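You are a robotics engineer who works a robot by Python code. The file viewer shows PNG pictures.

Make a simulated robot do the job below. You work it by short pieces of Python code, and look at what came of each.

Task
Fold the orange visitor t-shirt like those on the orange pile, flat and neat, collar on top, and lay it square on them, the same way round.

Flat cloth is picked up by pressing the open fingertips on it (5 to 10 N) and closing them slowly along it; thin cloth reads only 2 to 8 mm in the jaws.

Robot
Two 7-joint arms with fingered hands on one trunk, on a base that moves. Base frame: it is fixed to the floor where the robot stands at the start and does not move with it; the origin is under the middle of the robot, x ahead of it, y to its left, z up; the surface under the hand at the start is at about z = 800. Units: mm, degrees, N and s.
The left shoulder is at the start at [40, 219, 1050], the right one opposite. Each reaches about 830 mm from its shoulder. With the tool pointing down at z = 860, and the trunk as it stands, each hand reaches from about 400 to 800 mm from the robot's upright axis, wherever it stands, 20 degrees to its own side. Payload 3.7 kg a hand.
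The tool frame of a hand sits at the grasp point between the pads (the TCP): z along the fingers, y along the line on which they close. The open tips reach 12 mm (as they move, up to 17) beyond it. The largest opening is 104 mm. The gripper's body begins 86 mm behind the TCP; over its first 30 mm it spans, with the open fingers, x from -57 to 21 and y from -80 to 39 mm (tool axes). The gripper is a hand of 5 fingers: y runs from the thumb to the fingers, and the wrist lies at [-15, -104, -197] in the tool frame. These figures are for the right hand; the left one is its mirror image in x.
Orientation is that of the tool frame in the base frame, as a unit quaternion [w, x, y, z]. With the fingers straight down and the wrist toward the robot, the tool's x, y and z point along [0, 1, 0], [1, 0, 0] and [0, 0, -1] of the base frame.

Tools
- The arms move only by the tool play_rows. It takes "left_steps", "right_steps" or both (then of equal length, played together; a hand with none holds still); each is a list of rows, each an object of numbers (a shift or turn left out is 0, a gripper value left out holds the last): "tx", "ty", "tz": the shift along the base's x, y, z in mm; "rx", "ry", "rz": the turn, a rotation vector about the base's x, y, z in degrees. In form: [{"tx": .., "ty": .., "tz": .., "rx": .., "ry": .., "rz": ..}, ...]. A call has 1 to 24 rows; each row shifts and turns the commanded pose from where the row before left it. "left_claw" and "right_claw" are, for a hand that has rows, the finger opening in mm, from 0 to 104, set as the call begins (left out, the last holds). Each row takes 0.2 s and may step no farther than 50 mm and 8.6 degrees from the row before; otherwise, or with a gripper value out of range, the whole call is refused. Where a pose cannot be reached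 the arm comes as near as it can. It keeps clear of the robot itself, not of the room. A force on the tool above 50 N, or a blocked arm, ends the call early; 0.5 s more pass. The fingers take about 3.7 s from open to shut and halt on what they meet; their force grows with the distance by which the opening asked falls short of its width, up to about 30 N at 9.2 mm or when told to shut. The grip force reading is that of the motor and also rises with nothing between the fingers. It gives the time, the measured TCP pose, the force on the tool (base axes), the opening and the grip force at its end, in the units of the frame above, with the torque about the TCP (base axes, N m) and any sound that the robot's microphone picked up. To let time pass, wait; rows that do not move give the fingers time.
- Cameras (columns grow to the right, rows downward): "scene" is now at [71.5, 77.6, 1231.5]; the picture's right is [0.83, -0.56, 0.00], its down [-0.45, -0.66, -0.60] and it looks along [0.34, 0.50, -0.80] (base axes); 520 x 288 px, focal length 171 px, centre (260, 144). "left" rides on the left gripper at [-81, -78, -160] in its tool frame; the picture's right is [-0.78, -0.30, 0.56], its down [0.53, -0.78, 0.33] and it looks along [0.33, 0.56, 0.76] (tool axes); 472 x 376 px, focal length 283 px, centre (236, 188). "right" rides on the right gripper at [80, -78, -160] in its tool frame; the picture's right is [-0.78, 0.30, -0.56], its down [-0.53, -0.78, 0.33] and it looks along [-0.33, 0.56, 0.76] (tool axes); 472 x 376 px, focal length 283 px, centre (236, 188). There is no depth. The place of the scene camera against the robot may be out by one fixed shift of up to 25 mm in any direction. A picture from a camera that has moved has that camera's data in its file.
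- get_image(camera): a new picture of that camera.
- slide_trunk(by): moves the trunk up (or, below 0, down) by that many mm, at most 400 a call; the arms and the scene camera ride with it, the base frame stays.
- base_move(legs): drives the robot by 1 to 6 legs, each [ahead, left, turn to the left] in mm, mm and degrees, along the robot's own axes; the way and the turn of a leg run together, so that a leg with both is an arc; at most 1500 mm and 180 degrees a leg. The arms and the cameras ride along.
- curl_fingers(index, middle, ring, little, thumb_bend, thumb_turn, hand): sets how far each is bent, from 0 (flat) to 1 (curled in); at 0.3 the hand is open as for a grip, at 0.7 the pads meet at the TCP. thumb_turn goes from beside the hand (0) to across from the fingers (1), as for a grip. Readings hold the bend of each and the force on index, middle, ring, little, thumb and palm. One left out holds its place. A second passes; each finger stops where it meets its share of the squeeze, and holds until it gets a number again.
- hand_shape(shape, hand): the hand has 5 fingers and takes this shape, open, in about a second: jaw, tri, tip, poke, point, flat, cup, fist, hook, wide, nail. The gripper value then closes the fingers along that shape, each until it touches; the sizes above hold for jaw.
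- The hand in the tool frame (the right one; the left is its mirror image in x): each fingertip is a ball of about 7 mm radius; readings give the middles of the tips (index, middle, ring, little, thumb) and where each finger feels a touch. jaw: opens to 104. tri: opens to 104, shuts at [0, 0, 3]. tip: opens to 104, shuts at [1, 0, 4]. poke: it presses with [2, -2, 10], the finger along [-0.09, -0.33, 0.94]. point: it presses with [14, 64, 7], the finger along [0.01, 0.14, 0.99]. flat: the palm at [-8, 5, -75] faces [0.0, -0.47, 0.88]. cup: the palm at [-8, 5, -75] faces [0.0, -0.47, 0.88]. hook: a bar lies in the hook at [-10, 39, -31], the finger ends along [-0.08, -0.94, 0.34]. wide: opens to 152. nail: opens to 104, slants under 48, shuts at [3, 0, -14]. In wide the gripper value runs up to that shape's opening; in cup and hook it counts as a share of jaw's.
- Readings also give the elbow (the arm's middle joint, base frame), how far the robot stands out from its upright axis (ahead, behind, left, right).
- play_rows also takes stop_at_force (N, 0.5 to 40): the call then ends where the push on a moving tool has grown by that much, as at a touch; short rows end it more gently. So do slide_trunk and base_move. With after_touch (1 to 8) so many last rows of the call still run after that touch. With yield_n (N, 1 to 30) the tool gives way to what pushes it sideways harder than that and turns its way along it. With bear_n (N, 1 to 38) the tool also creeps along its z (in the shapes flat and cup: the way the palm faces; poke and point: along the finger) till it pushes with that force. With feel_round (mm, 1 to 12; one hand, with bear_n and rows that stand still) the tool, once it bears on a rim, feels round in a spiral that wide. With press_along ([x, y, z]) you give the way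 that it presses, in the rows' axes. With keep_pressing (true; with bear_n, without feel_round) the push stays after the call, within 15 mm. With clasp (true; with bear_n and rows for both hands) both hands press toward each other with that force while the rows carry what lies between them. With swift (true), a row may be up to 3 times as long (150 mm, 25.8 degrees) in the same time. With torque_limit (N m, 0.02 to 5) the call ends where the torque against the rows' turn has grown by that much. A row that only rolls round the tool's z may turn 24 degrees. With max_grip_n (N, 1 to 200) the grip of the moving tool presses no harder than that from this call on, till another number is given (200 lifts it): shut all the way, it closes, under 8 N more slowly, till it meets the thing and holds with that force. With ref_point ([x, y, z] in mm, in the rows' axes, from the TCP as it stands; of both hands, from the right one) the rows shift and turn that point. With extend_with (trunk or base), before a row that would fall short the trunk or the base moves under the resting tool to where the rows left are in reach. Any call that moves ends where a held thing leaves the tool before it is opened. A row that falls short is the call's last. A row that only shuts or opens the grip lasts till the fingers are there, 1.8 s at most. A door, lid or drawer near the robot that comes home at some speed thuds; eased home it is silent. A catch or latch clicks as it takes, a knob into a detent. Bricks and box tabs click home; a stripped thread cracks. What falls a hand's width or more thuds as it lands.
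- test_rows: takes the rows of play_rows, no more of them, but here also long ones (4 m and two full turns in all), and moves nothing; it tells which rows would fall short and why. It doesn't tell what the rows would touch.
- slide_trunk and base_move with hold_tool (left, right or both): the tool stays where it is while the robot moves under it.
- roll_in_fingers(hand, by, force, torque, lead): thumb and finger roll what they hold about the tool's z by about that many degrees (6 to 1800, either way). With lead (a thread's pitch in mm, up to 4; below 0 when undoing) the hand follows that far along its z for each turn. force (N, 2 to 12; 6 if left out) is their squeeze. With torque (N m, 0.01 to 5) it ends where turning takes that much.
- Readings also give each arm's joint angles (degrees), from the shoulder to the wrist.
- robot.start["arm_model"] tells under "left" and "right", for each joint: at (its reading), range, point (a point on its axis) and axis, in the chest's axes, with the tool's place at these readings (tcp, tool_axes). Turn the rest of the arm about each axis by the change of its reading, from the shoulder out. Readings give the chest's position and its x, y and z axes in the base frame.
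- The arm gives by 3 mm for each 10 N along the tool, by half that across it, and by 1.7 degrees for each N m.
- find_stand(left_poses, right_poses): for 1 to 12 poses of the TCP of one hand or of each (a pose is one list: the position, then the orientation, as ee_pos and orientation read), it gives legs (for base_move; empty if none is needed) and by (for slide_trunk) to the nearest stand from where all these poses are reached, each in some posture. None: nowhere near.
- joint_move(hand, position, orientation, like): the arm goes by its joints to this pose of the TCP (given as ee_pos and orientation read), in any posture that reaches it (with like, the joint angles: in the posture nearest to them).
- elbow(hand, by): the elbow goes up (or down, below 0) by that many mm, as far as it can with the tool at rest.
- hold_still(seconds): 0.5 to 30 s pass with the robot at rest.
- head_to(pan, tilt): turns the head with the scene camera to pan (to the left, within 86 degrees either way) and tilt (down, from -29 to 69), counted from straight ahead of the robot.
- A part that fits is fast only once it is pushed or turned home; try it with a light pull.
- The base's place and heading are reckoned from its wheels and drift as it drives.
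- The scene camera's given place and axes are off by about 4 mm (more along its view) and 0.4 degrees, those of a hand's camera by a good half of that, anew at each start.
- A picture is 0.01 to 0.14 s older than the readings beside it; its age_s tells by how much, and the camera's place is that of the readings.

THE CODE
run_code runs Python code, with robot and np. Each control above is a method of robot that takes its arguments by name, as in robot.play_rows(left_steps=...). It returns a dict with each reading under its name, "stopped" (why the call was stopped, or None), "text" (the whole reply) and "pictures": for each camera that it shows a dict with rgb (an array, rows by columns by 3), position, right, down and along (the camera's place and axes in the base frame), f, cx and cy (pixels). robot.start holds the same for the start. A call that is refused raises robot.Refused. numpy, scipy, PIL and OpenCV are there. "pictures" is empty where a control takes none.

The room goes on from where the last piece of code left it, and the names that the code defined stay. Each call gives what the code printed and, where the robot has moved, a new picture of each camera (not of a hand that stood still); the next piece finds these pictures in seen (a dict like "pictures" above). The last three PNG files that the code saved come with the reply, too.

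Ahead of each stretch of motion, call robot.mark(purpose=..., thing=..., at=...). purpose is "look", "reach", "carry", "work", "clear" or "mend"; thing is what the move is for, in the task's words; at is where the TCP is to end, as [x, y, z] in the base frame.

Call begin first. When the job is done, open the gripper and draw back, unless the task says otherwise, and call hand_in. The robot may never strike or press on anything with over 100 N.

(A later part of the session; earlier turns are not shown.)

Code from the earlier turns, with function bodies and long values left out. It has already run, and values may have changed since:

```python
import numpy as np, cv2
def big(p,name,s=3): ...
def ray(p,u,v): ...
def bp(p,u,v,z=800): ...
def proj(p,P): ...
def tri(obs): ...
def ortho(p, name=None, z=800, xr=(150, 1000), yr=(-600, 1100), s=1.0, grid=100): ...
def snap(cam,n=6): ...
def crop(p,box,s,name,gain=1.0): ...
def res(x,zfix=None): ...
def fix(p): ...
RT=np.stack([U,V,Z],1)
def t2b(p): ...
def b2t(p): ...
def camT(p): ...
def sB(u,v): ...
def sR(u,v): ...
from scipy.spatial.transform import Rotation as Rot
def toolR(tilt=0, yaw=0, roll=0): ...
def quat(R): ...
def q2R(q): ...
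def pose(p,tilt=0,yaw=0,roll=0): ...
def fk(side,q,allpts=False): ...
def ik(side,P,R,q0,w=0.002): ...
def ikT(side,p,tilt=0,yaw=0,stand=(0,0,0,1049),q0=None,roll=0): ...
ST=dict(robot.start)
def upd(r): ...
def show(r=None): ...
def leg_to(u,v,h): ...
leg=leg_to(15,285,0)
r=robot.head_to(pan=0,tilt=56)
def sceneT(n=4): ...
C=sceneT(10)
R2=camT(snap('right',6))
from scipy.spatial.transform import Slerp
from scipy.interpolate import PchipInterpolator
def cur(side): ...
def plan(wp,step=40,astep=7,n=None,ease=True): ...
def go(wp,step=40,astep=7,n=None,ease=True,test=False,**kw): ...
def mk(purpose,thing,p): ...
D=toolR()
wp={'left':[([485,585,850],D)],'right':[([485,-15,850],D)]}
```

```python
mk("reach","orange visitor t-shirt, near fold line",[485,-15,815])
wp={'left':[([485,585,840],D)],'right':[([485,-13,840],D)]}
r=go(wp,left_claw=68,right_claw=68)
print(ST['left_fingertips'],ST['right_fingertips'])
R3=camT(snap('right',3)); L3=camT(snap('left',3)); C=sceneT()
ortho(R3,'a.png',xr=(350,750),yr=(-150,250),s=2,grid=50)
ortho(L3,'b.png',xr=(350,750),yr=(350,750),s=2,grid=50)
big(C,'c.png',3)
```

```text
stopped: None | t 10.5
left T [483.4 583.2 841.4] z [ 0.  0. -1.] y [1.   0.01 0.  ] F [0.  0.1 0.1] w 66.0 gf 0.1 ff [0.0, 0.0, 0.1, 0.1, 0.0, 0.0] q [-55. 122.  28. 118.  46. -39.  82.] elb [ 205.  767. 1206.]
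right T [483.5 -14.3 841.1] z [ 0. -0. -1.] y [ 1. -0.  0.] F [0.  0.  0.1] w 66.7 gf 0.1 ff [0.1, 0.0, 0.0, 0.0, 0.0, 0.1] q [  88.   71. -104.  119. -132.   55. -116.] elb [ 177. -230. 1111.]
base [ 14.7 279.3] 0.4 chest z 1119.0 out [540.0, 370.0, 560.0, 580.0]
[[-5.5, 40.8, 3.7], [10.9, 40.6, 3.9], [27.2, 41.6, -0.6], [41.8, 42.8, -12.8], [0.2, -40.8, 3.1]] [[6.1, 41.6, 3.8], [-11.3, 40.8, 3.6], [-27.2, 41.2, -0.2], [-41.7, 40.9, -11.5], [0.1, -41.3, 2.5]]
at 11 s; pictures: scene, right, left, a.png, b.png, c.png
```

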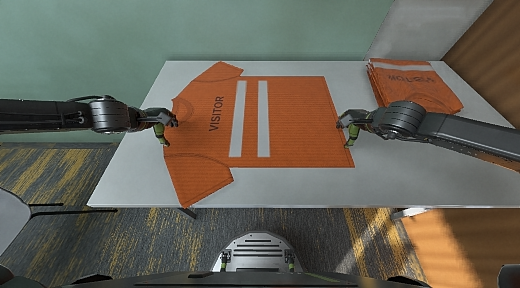

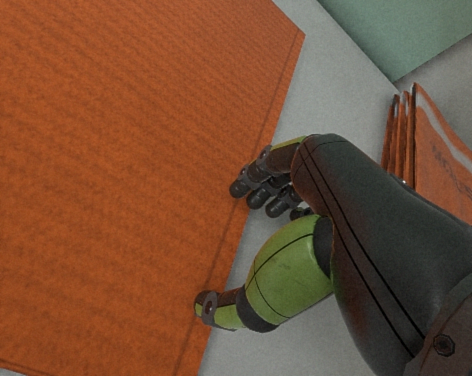

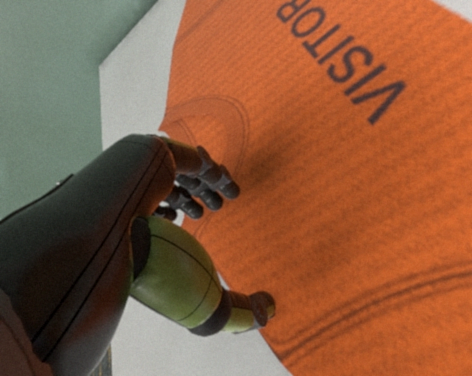

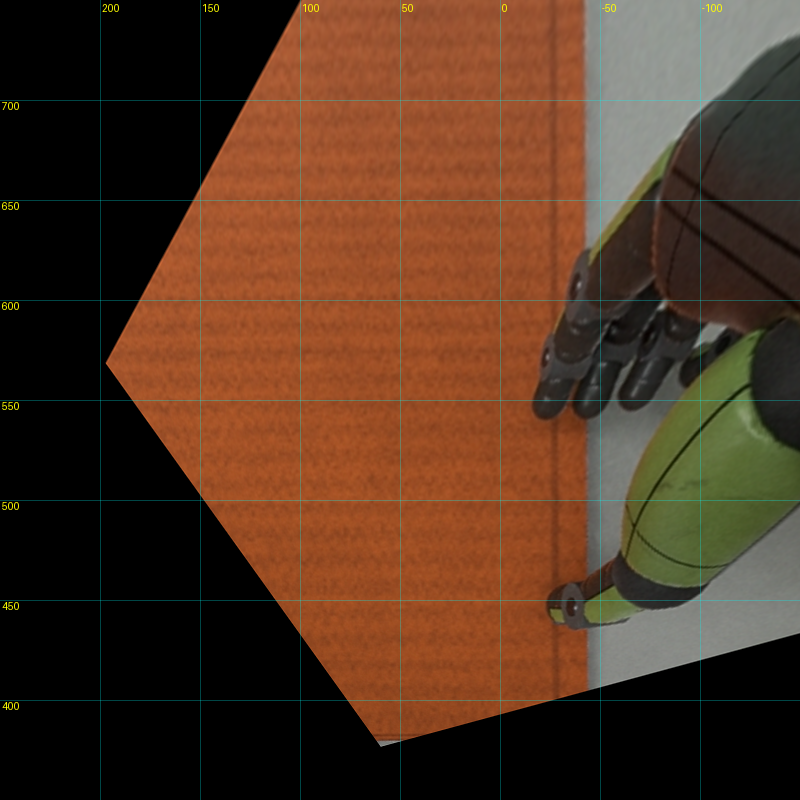

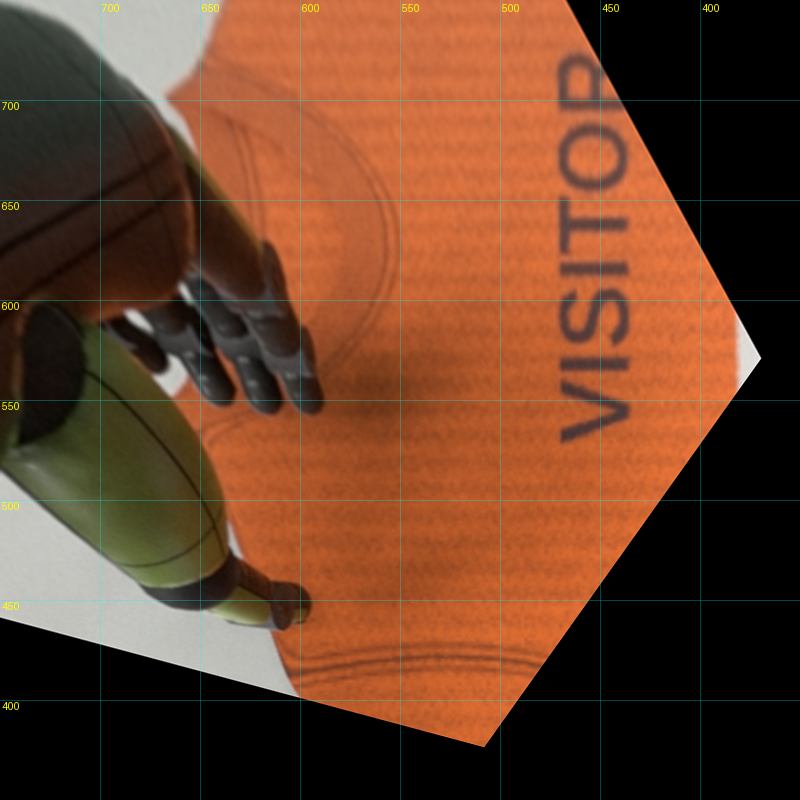

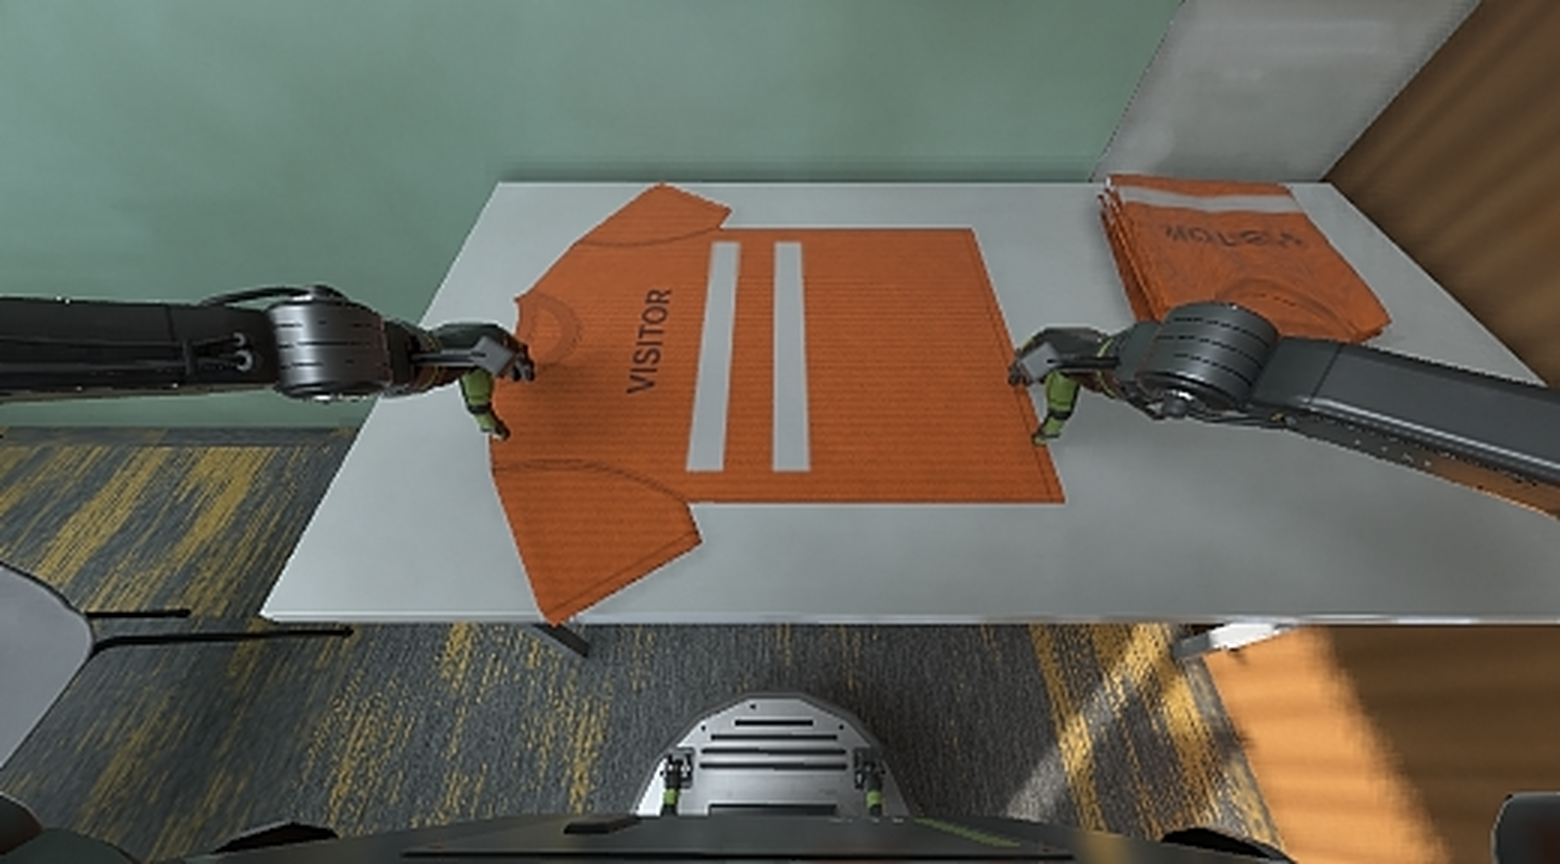

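```python
wp={'left':[([484,587,818],D)],'right':[([487,-14,818],D)]}
rows=plan(wp,step=15,n=2,ease=False)
r=robot.play_rows(**rows); show(r)
still=lambda n:[{} for _ in range(n)]
r=robot.play_rows(left_steps=[{'tz':0}]*5,right_steps=[{'tz':0}]*5,bear_n=7); show(r); print(r['text'][:600])
```

```text
stopped: None | t 11.3
left T [484.1 588.2 817.4] z [-0.  0. -1.] y [ 1. -0. -0.] F [0.3 0.1 0.3] w 66.0 gf 0.0 ff [0.0, 0.0, 0.1, 0.1, 0.1, 0.1] q [-58. 123.  27. 116.  40. -36.  87.] elb [ 214.  763. 1200.]
right T [487.8 -13.1 817.6] z [ 0.    0.01 -1.  ] y [ 1. -0.  0.] F [-0.3  0.1  0. ] w 66.7 gf 0.1 ff [0.0, 0.0, 0.1, 0.0, 0.0, 0.0] q [  86.   70. -105.  116. -136.   52. -114.] elb [ 183. -226. 1104.]
base [ 14.8 279.3] 0.4 chest z 1118.9 out [540.0, 370.0, 560.0, 580.0]
stopped: None | t 12.7
left T [484.9 586.9 810.3] z [ 0.  0. -1.] y [ 1. -0.  0.] F [0.3 0.9 8.2] w 69.3 gf 0.1 ff [0.1, 0.0, 0.0, 0.0, 0.0, 0.1] q [-60. 124.  28. 115.  38. -36.  89.] elb [ 219.  761. 1194.]
right T [487.5 -13.5 811.2] z [ 0.01  0.   -1.  ] y [ 1.   -0.    0.01] F [-0.2 -0.   6.8] w 66.7 gf 0.0 ff [0.0, 0.1, 0.0, 0.0, 0.1, 0.0] q [  84.   69. -106.  116. -137.   52. -113.] elb [ 185. -226. 1101.]
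base [ 14.7 279.3] 0.4 chest z 1118.9 out [550.0, 370.0, 560.0, 580.0]
clock: 12.7
left_ee_pos: [272.4, 710.9, 810.3]
left_orientation: [-0.001, 0.585, 0.811, 0.002]
left_force: [0.0, 0.9, 8.2]
left_mean force: [0.04, 0.19, 3.24]
left_moment: [-0.03, 0.15, 0.02]
left_gripper_width: 69.3
left_grip_force: 0.1
left_shape: jaw
left_bend: [0.44, 0.44, 0.44, 0.44, 0.43, 0.99]
left_finger forces: [0.1, 0.0, 0.0, 0.0, 0.0, 0.1]
left_fingertips: [[-5.5, 40.8, 3.7], [10.9, 40.6, 3.9], [27.2, 41.6, -0.6], [41.8, 42.8, -12.8], [0.2, -40.8, 3.1]]
left_joint angles: [-60.4, 123.5, 27.9, 115.4, 38.4, -36.1, 88.7]
left_elbow: [-34.9, 791.0, 1194.0]
right_ee_pos: [466.3, 142.7, 8
at 13 s; pictures: scene, right, left
```

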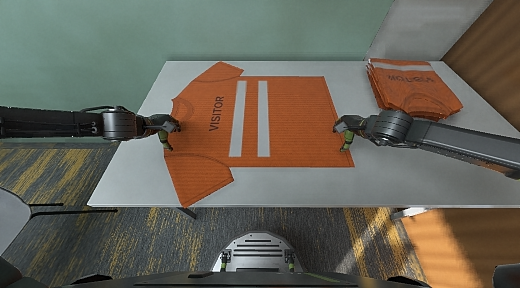

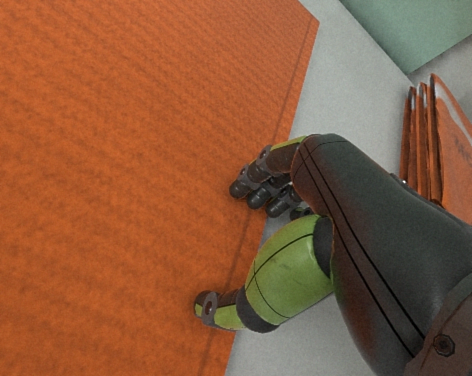

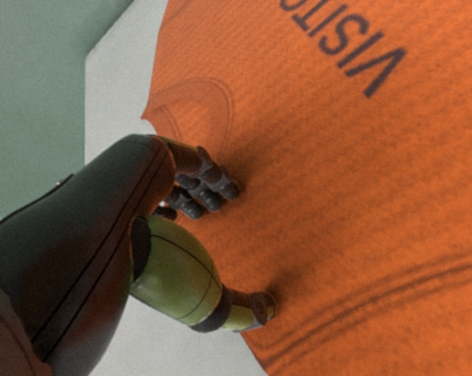

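```python
def still(n): return [{'tz':0} for _ in range(n)]
r=robot.play_rows(left_steps=still(14),right_steps=still(14),left_claw=0,right_claw=0,bear_n=7); show(r)
print(ST['left_fingertips'],ST['right_fingertips'])
big(snap('left',3),'a.png',2); big(snap('right',3),'b.png',2); C=sceneT(); big(C,'c.png',3)
```

```text
stopped: None | t 18.8
left T [484.7 587.4 811.2] z [ 0.01 -0.01 -1.  ] y [ 1.   -0.01  0.01] F [-0.8  1.2  8.1] w 0.0 gf 30.4 ff [0.0, 0.1, 0.0, 0.1, 0.1, 0.0] q [-60. 123.  28. 116.  38. -36.  88.] elb [ 216.  763. 1194.]
right T [487.6 -12.9 811.4] z [ 0.01  0.01 -1.  ] y [ 1.   -0.    0.01] F [0.2 0.  5.3] w 0.0 gf 29.8 ff [0.1, 0.0, 0.0, 0.0, 0.0, 0.0] q [  84.   69. -105.  116. -137.   52. -113.] elb [ 185. -226. 1101.]
base [ 14.7 279.3] 0.4 chest z 1118.8 out [520.0, 370.0, 560.0, 580.0]
[[-6.3, 3.4, 4.6], [6.1, 3.9, 4.5], [27.9, 0.3, 1.0], [42.5, 2.4, -11.3], [-1.5, -10.3, 3.1]] [[5.9, 1.2, 3.0], [-11.0, -0.6, 4.6], [-27.5, -0.9, -0.2], [-43.1, 38.0, -11.2], [0.9, -16.0, 2.5]]
at 19 s; pictures: scene, right, left, a.png, b.png, c.png
```

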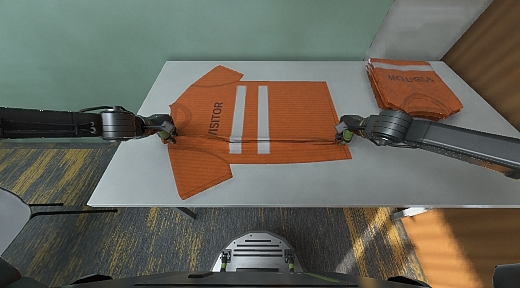

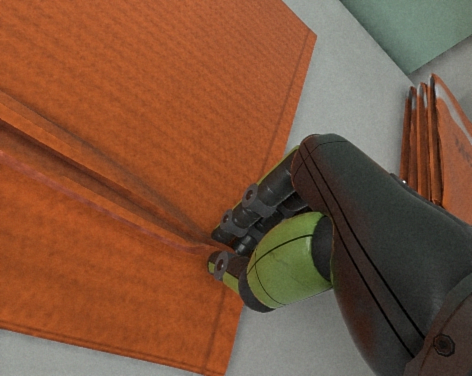

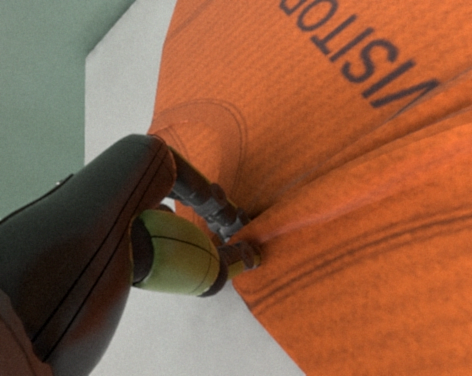

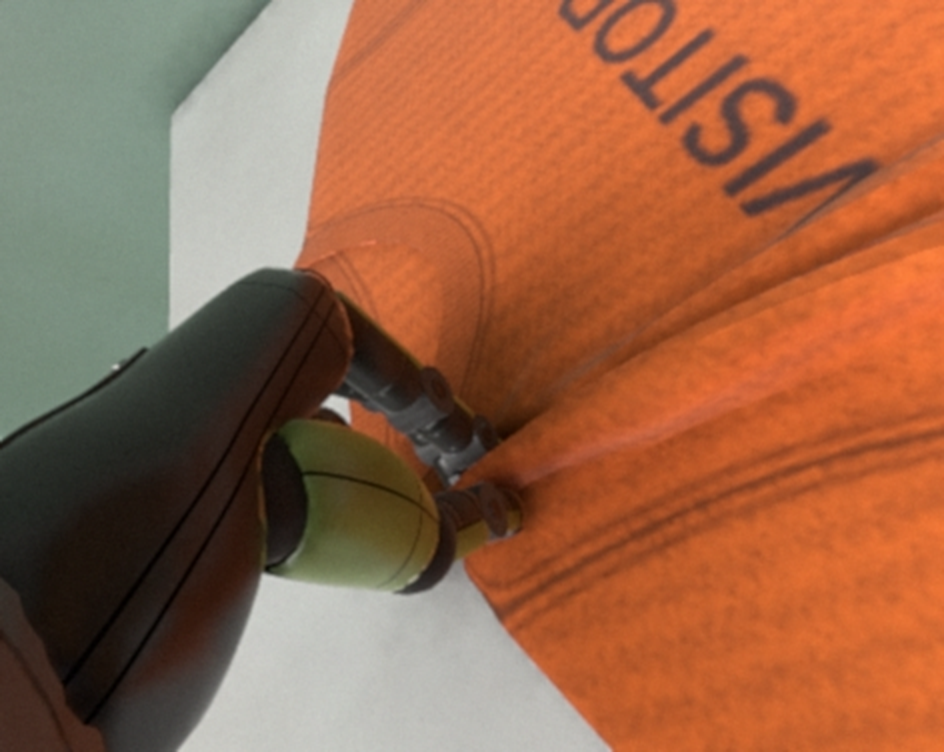

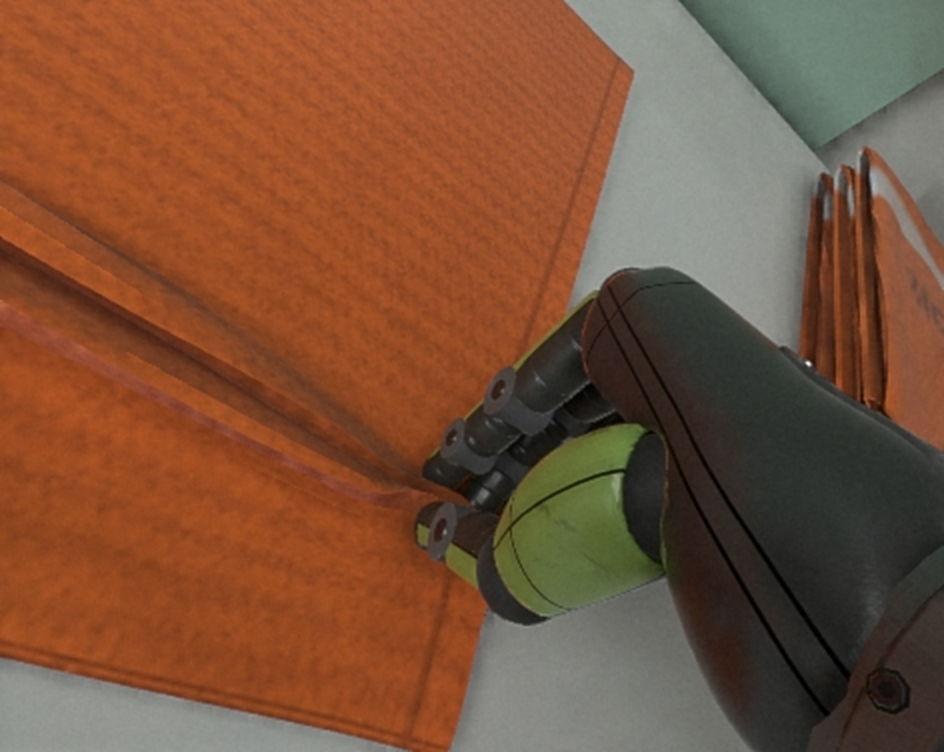

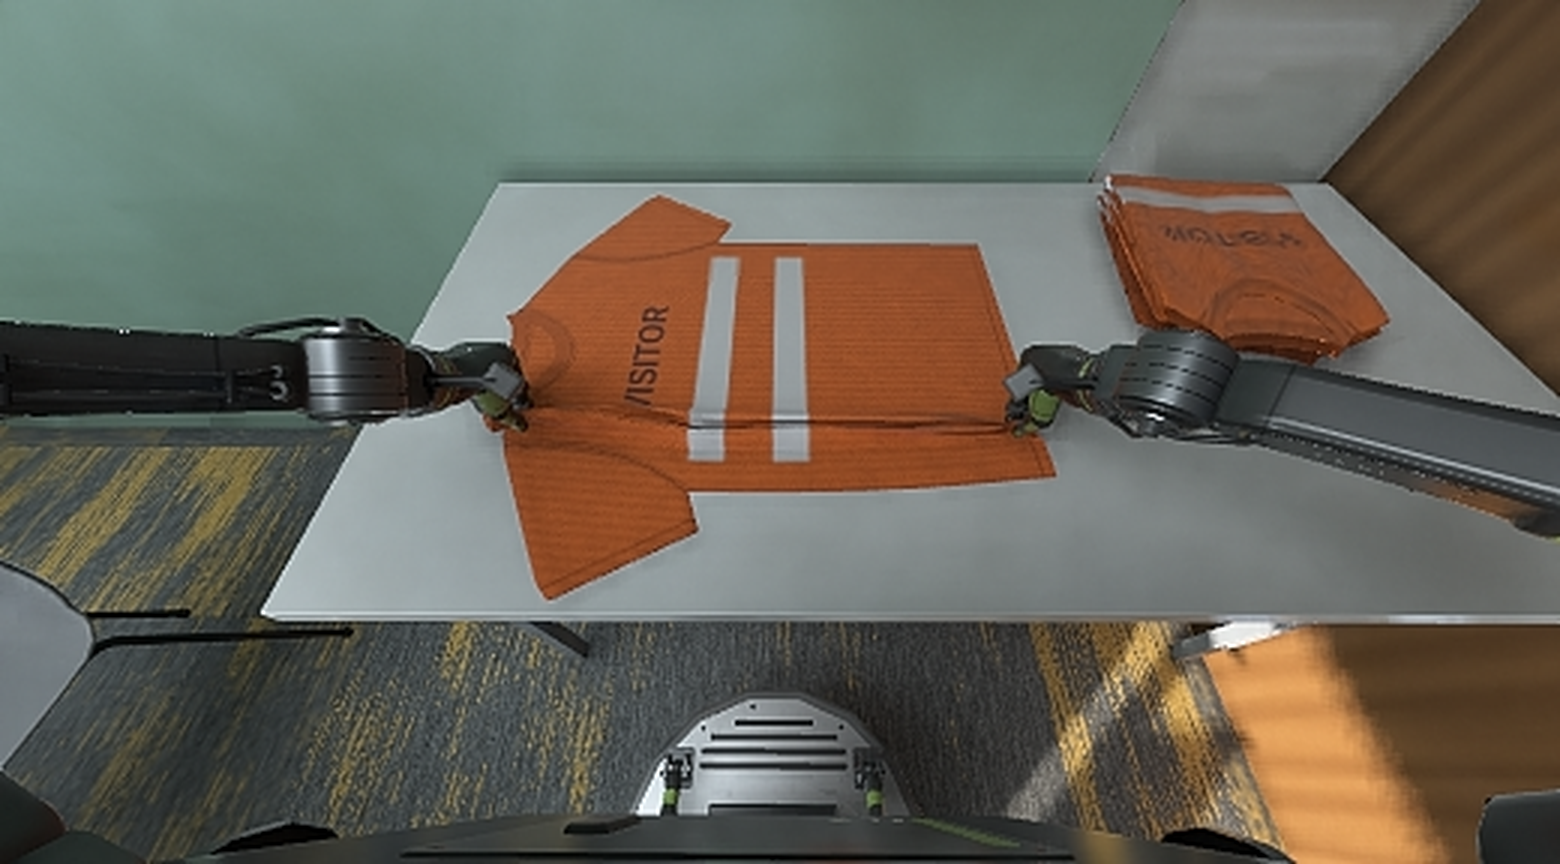

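```python
mk("work","fold the t-shirt's near side under",[630,-16,1035])
wp={'left':[([490,588,840],D),([520,589,900],D)],'right':[([492,-14,840],D),([522,-15,900],D)]}
r=go(wp,step=22)
big(snap('left',2),'a.png',2); big(snap('right',2),'b.png',2); C=sceneT(2); big(C,'c.png',3)
```

```text
stopped: None | t 20.5
left T [520.  588.9 896.6] z [-0.01  0.   -1.  ] y [ 1.   -0.   -0.01] F [ 0.5 -0.7 -0.4] w 0.0 gf 30.5 ff [0.1, 0.0, 0.1, 0.0, 0.1, 0.0] q [-42. 134.  18. 111.  66. -29.  73.] elb [ 215.  727. 1272.]
right T [521.5 -15.8 896.4] z [-0.01 -0.   -1.  ] y [ 1.    0.01 -0.01] F [-0.2  0.9 -0.5] w 0.0 gf 30.5 ff [0.1, 0.1, 0.0, 0.0, 0.0, 0.1] q [  95.   67. -100.  112. -120.   60. -126.] elb [ 196. -221. 1127.]
base [ 14.7 279.3] 0.4 chest z 1118.5 out [560.0, 370.0, 520.0, 570.0]
at 22 s; pictures: scene, right, left, a.png, b.png, c.png
```

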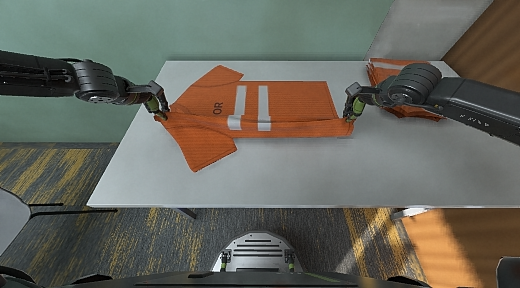

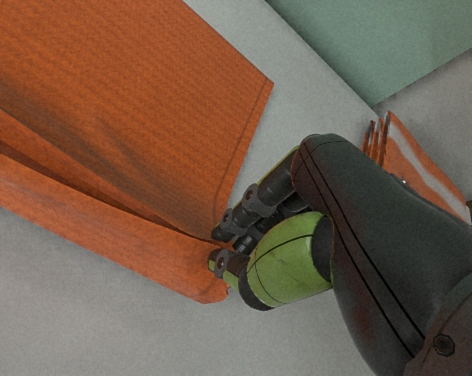

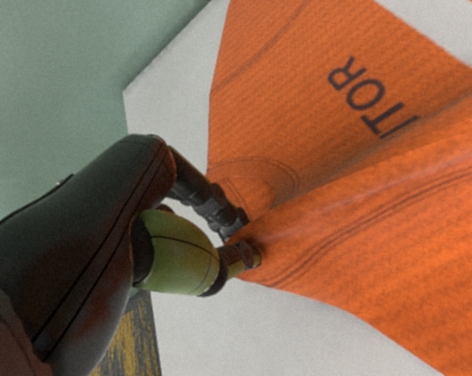

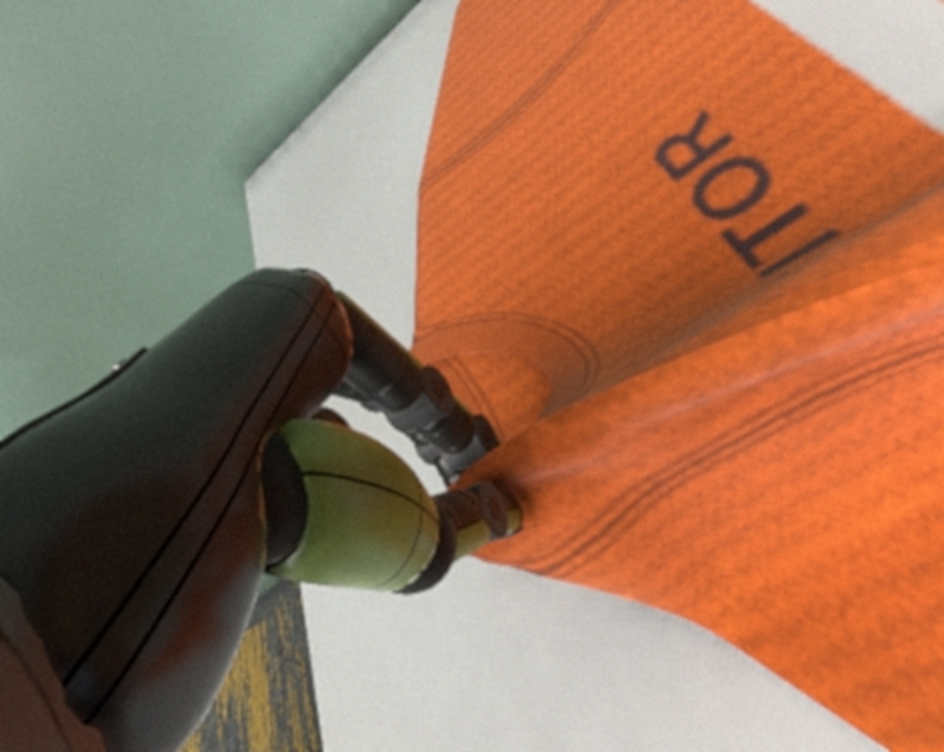

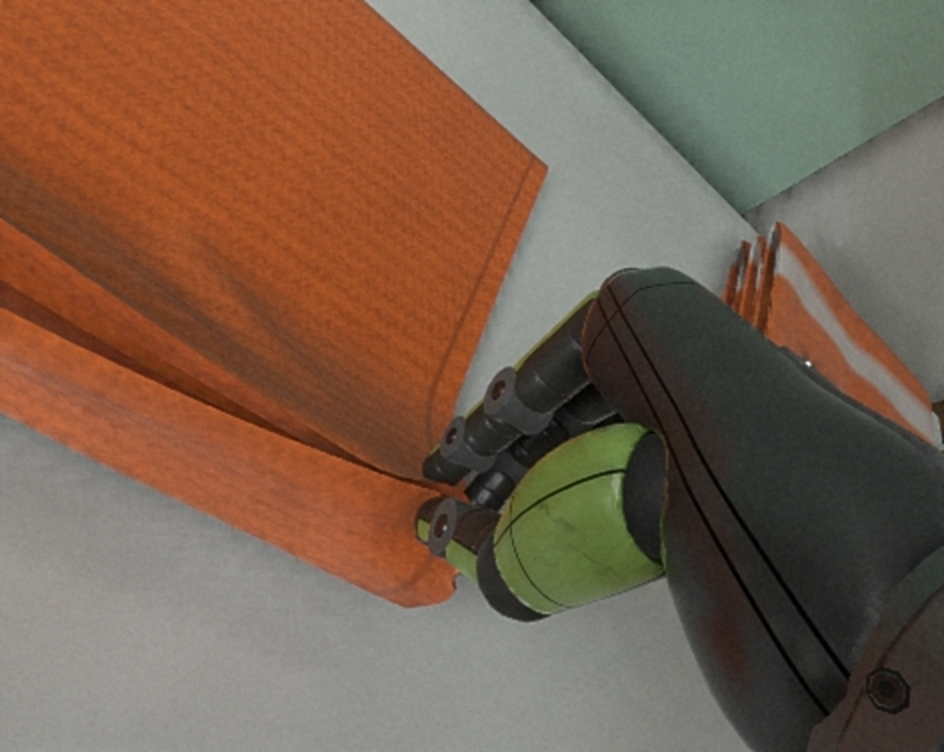

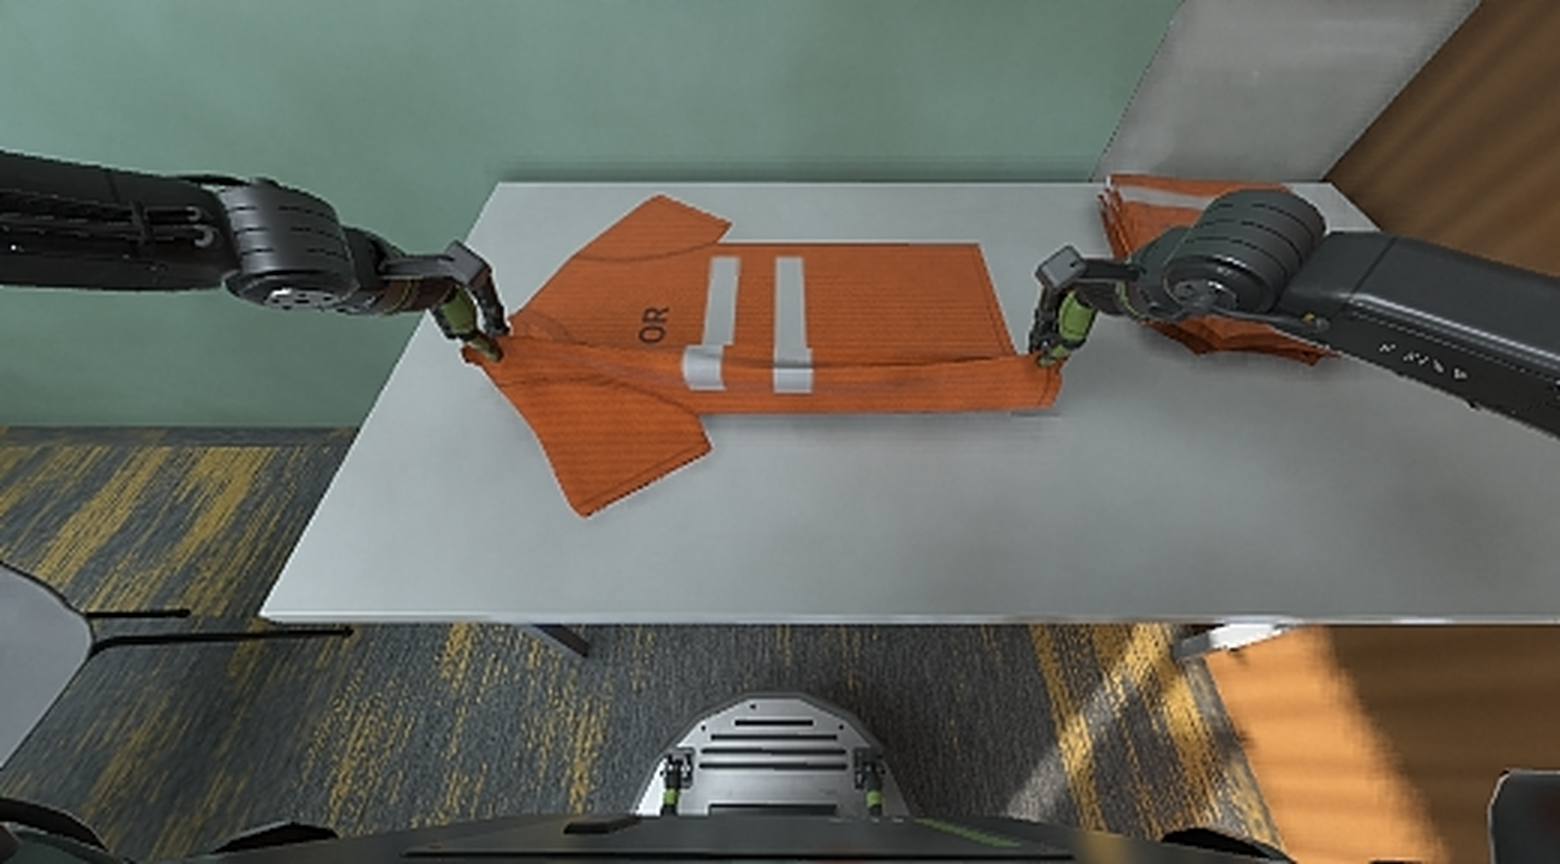

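```python
T15=toolR(15)
wp={'left':[([575,590,985],toolR(8)),([645,591,1045],T15)],'right':[([576,-17,985],toolR(8)),([645,-18,1045],T15)]}
go(wp,step=25,test=True)
r=go(wp,step=25)
big(snap('left',2),'a.png',2); big(snap('right',2),'b.png',2); C=sceneT(2); big(C,'c.png',3)
```

```text
9 rows: every row is in reach
left fingertips at the last pose, as now bent (base frame): [[429.0, 761.0, 1041.0], [425.0, 773.0, 1042.0], [414.0, 793.0, 1044.0], [407.0, 806.0, 1057.0], [414.0, 761.0, 1038.0]]
right fingertips at the last pose, as now bent (base frame): [[618.0, 195.0, 1042.0], [621.0, 177.0, 1041.0], [626.0, 163.0, 1045.0], [662.0, 158.0, 1067.0], [603.0, 186.0, 1039.0]]
stopped: None | t 26.6
left T [ 644.5  591.1 1045.7] z [ 0.26 -0.   -0.96] y [0.96 0.01 0.26] F [-0.  -1.  -0.3] w 0.0 gf 30.0 ff [0.0, 0.1, 0.1, 0.1, 0.0, 0.1] q [-44. 136.  36.  90.  81. -32.  53.] elb [ 226.  715. 1278.]
right T [ 644.9  -17.7 1045.2] z [ 0.26  0.   -0.97] y [ 0.97 -0.    0.26] F [ 0.2  1.5 -0.2] w 0.0 gf 30.1 ff [0.0, 0.0, 0.0, 0.1, 0.0, 0.0] q [ 103.   56.  -92.   91. -116.   58. -136.] elb [ 245. -187. 1163.]
base [ 14.7 279.3] 0.4 chest z 1118.8 out [670.0, 370.0, 510.0, 540.0]
at 28 s; pictures: scene, right, left, a.png, b.png, c.png
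```

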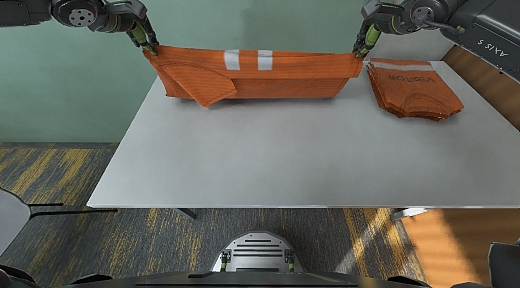

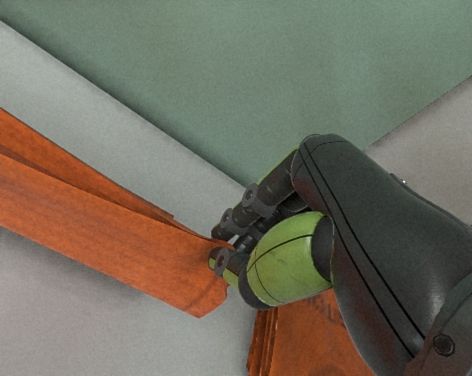

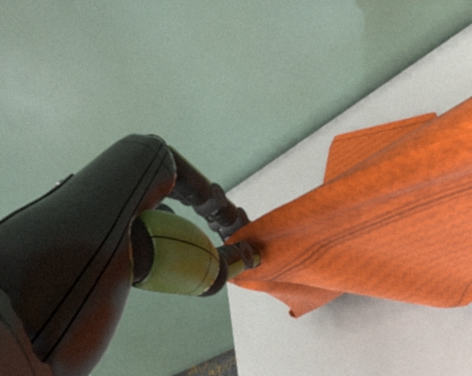

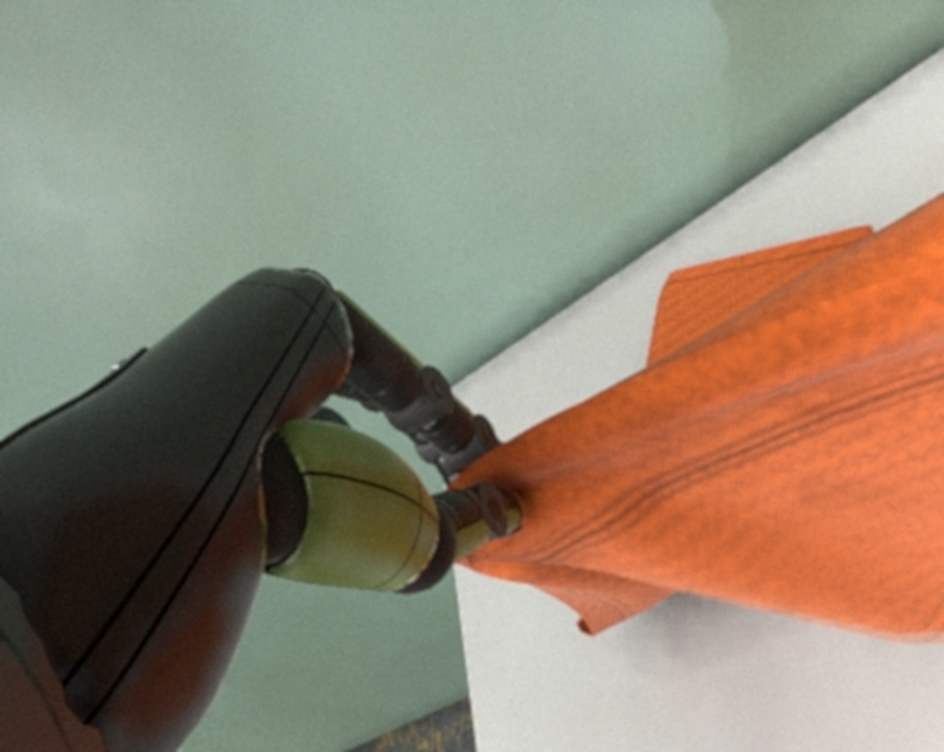

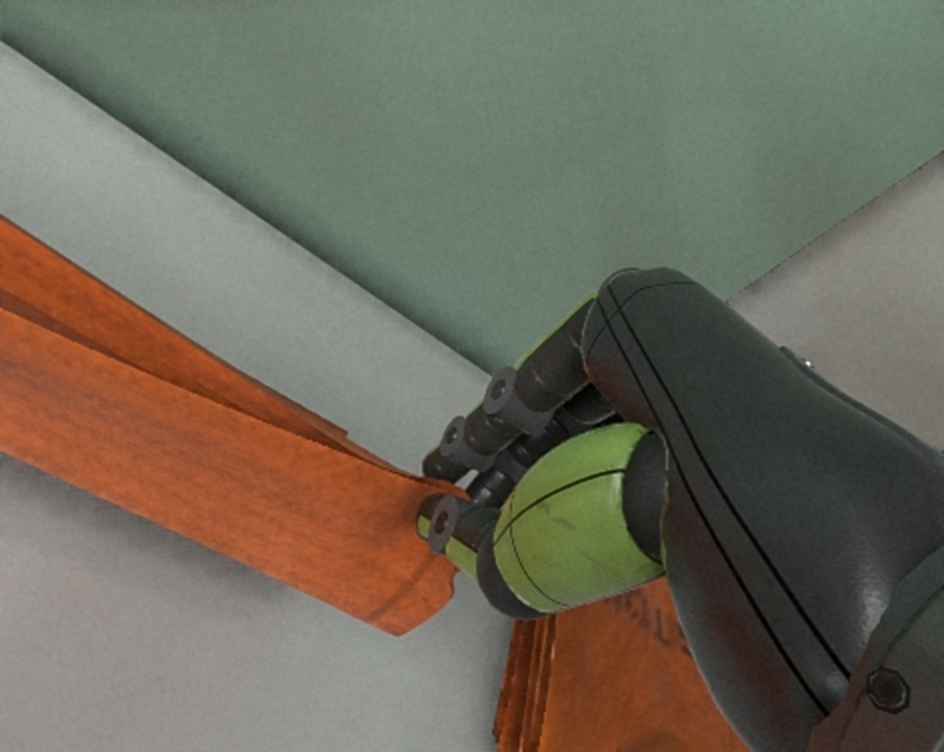

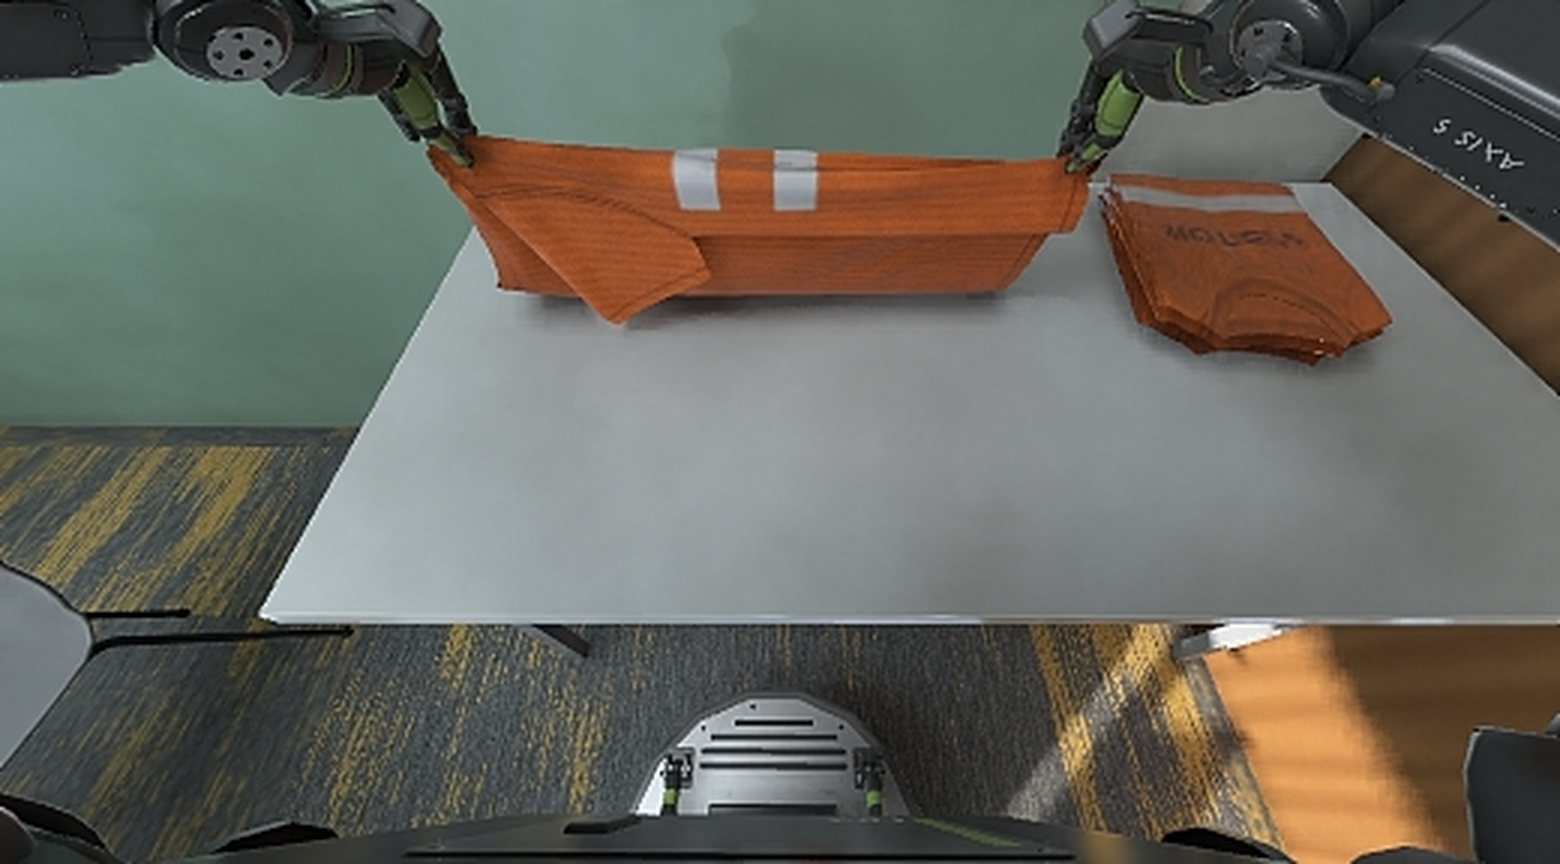

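```python
for z in (800,815,830,845): print(z,bp(C,617/3,323/3,z).round(0), bp(C,710/3,277/3,z+70).round(0), bp(C,850/3,234/3,z+150).round(0))
print('shadow',bp(C,640/3,325/3).round(0),'body foot',bp(C,850/3,294/3,810).round(0))
crop(C,(130,35,260,120),10,'a.png',1.3)
```

```text
800 [653. 503. 800.] [666. 365. 870.] [643. 193. 950.]
815 [638. 496. 815.] [647. 362. 885.] [622. 196. 965.]
830 [622. 490. 830.] [629. 359. 900.] [600. 199. 980.]
845 [607. 483. 845.] [611. 356. 915.] [579. 202. 995.]
shadow [649. 470. 800.] body foot [703. 172. 810.]
at 28 s; pictures: a.png
```

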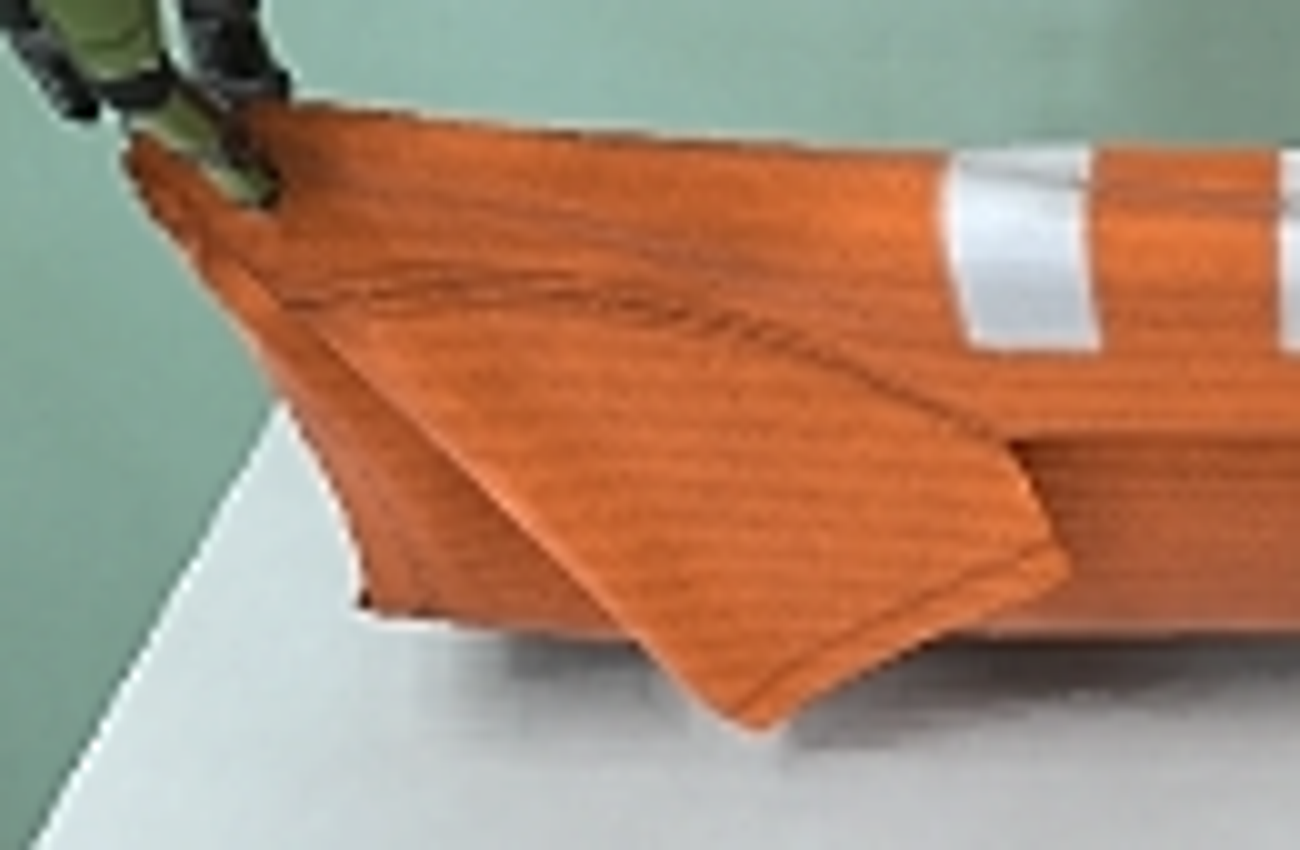

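```python
path=[(612,1018,15),(580,1002,16),(532,950,20),(482,888,25),(432,843,30),(378,822,32)]
wp={'left':[([u,591,z],toolR(t)) for u,z,t in path],'right':[([u+1,-18,z],toolR(t)) for u,z,t in path]}
go(wp,step=20,test=True)
```

```text
19 rows: every row is in reach
left fingertips at the last pose, as now bent (base frame): [[177.0, 676.0, 819.0], [174.0, 689.0, 820.0], [161.0, 708.0, 820.0], [151.0, 720.0, 832.0], [163.0, 677.0, 812.0]]
right fingertips at the last pose, as now bent (base frame): [[367.0, 110.0, 819.0], [370.0, 92.0, 818.0], [373.0, 78.0, 822.0], [403.0, 71.0, 852.0], [354.0, 102.0, 813.0]]
at 30 s; pictures: scene
```

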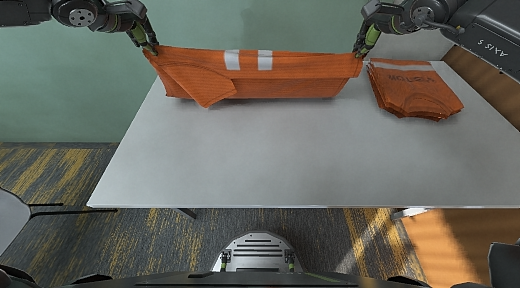

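```python
mk("work","fold the t-shirt's near side under",[379,-18,822])
wp={'left':[([u,591,z],toolR(t)) for u,z,t in path[:3]],'right':[([u+1,-18,z],toolR(t)) for u,z,t in path[:3]]}
r=go(wp,step=20)
big(snap('left',2),'a.png',2); big(snap('right',2),'b.png',2); C=sceneT(2); big(C,'c.png',3)
```

```text
stopped: None | t 32.7
left T [533.  590.9 949.3] z [ 0.34 -0.   -0.94] y [ 0.94 -0.    0.34] F [ 0.3 -1.5 -0.1] w 0.0 gf 29.8 ff [0.0, 0.0, 0.0, 0.0, 0.0, 0.0] q [-45. 113.  33. 122.  34. -42.  85.] elb [ 160.  788. 1202.]
right T [533.9 -17.9 949.7] z [ 0.34 -0.   -0.94] y [0.94 0.   0.34] F [ 0.7  2.  -0.2] w 0.0 gf 29.9 ff [0.0, 0.0, 0.2, 0.1, 0.1, 0.1] q [  93.   75.  -97.  123. -143.   54. -112.] elb [ 158. -237. 1122.]
base [ 14.7 279.3] 0.4 chest z 1118.0 out [560.0, 370.0, 580.0, 590.0]
at 34 s; pictures: scene, right, left, a.png, b.png, c.png
```

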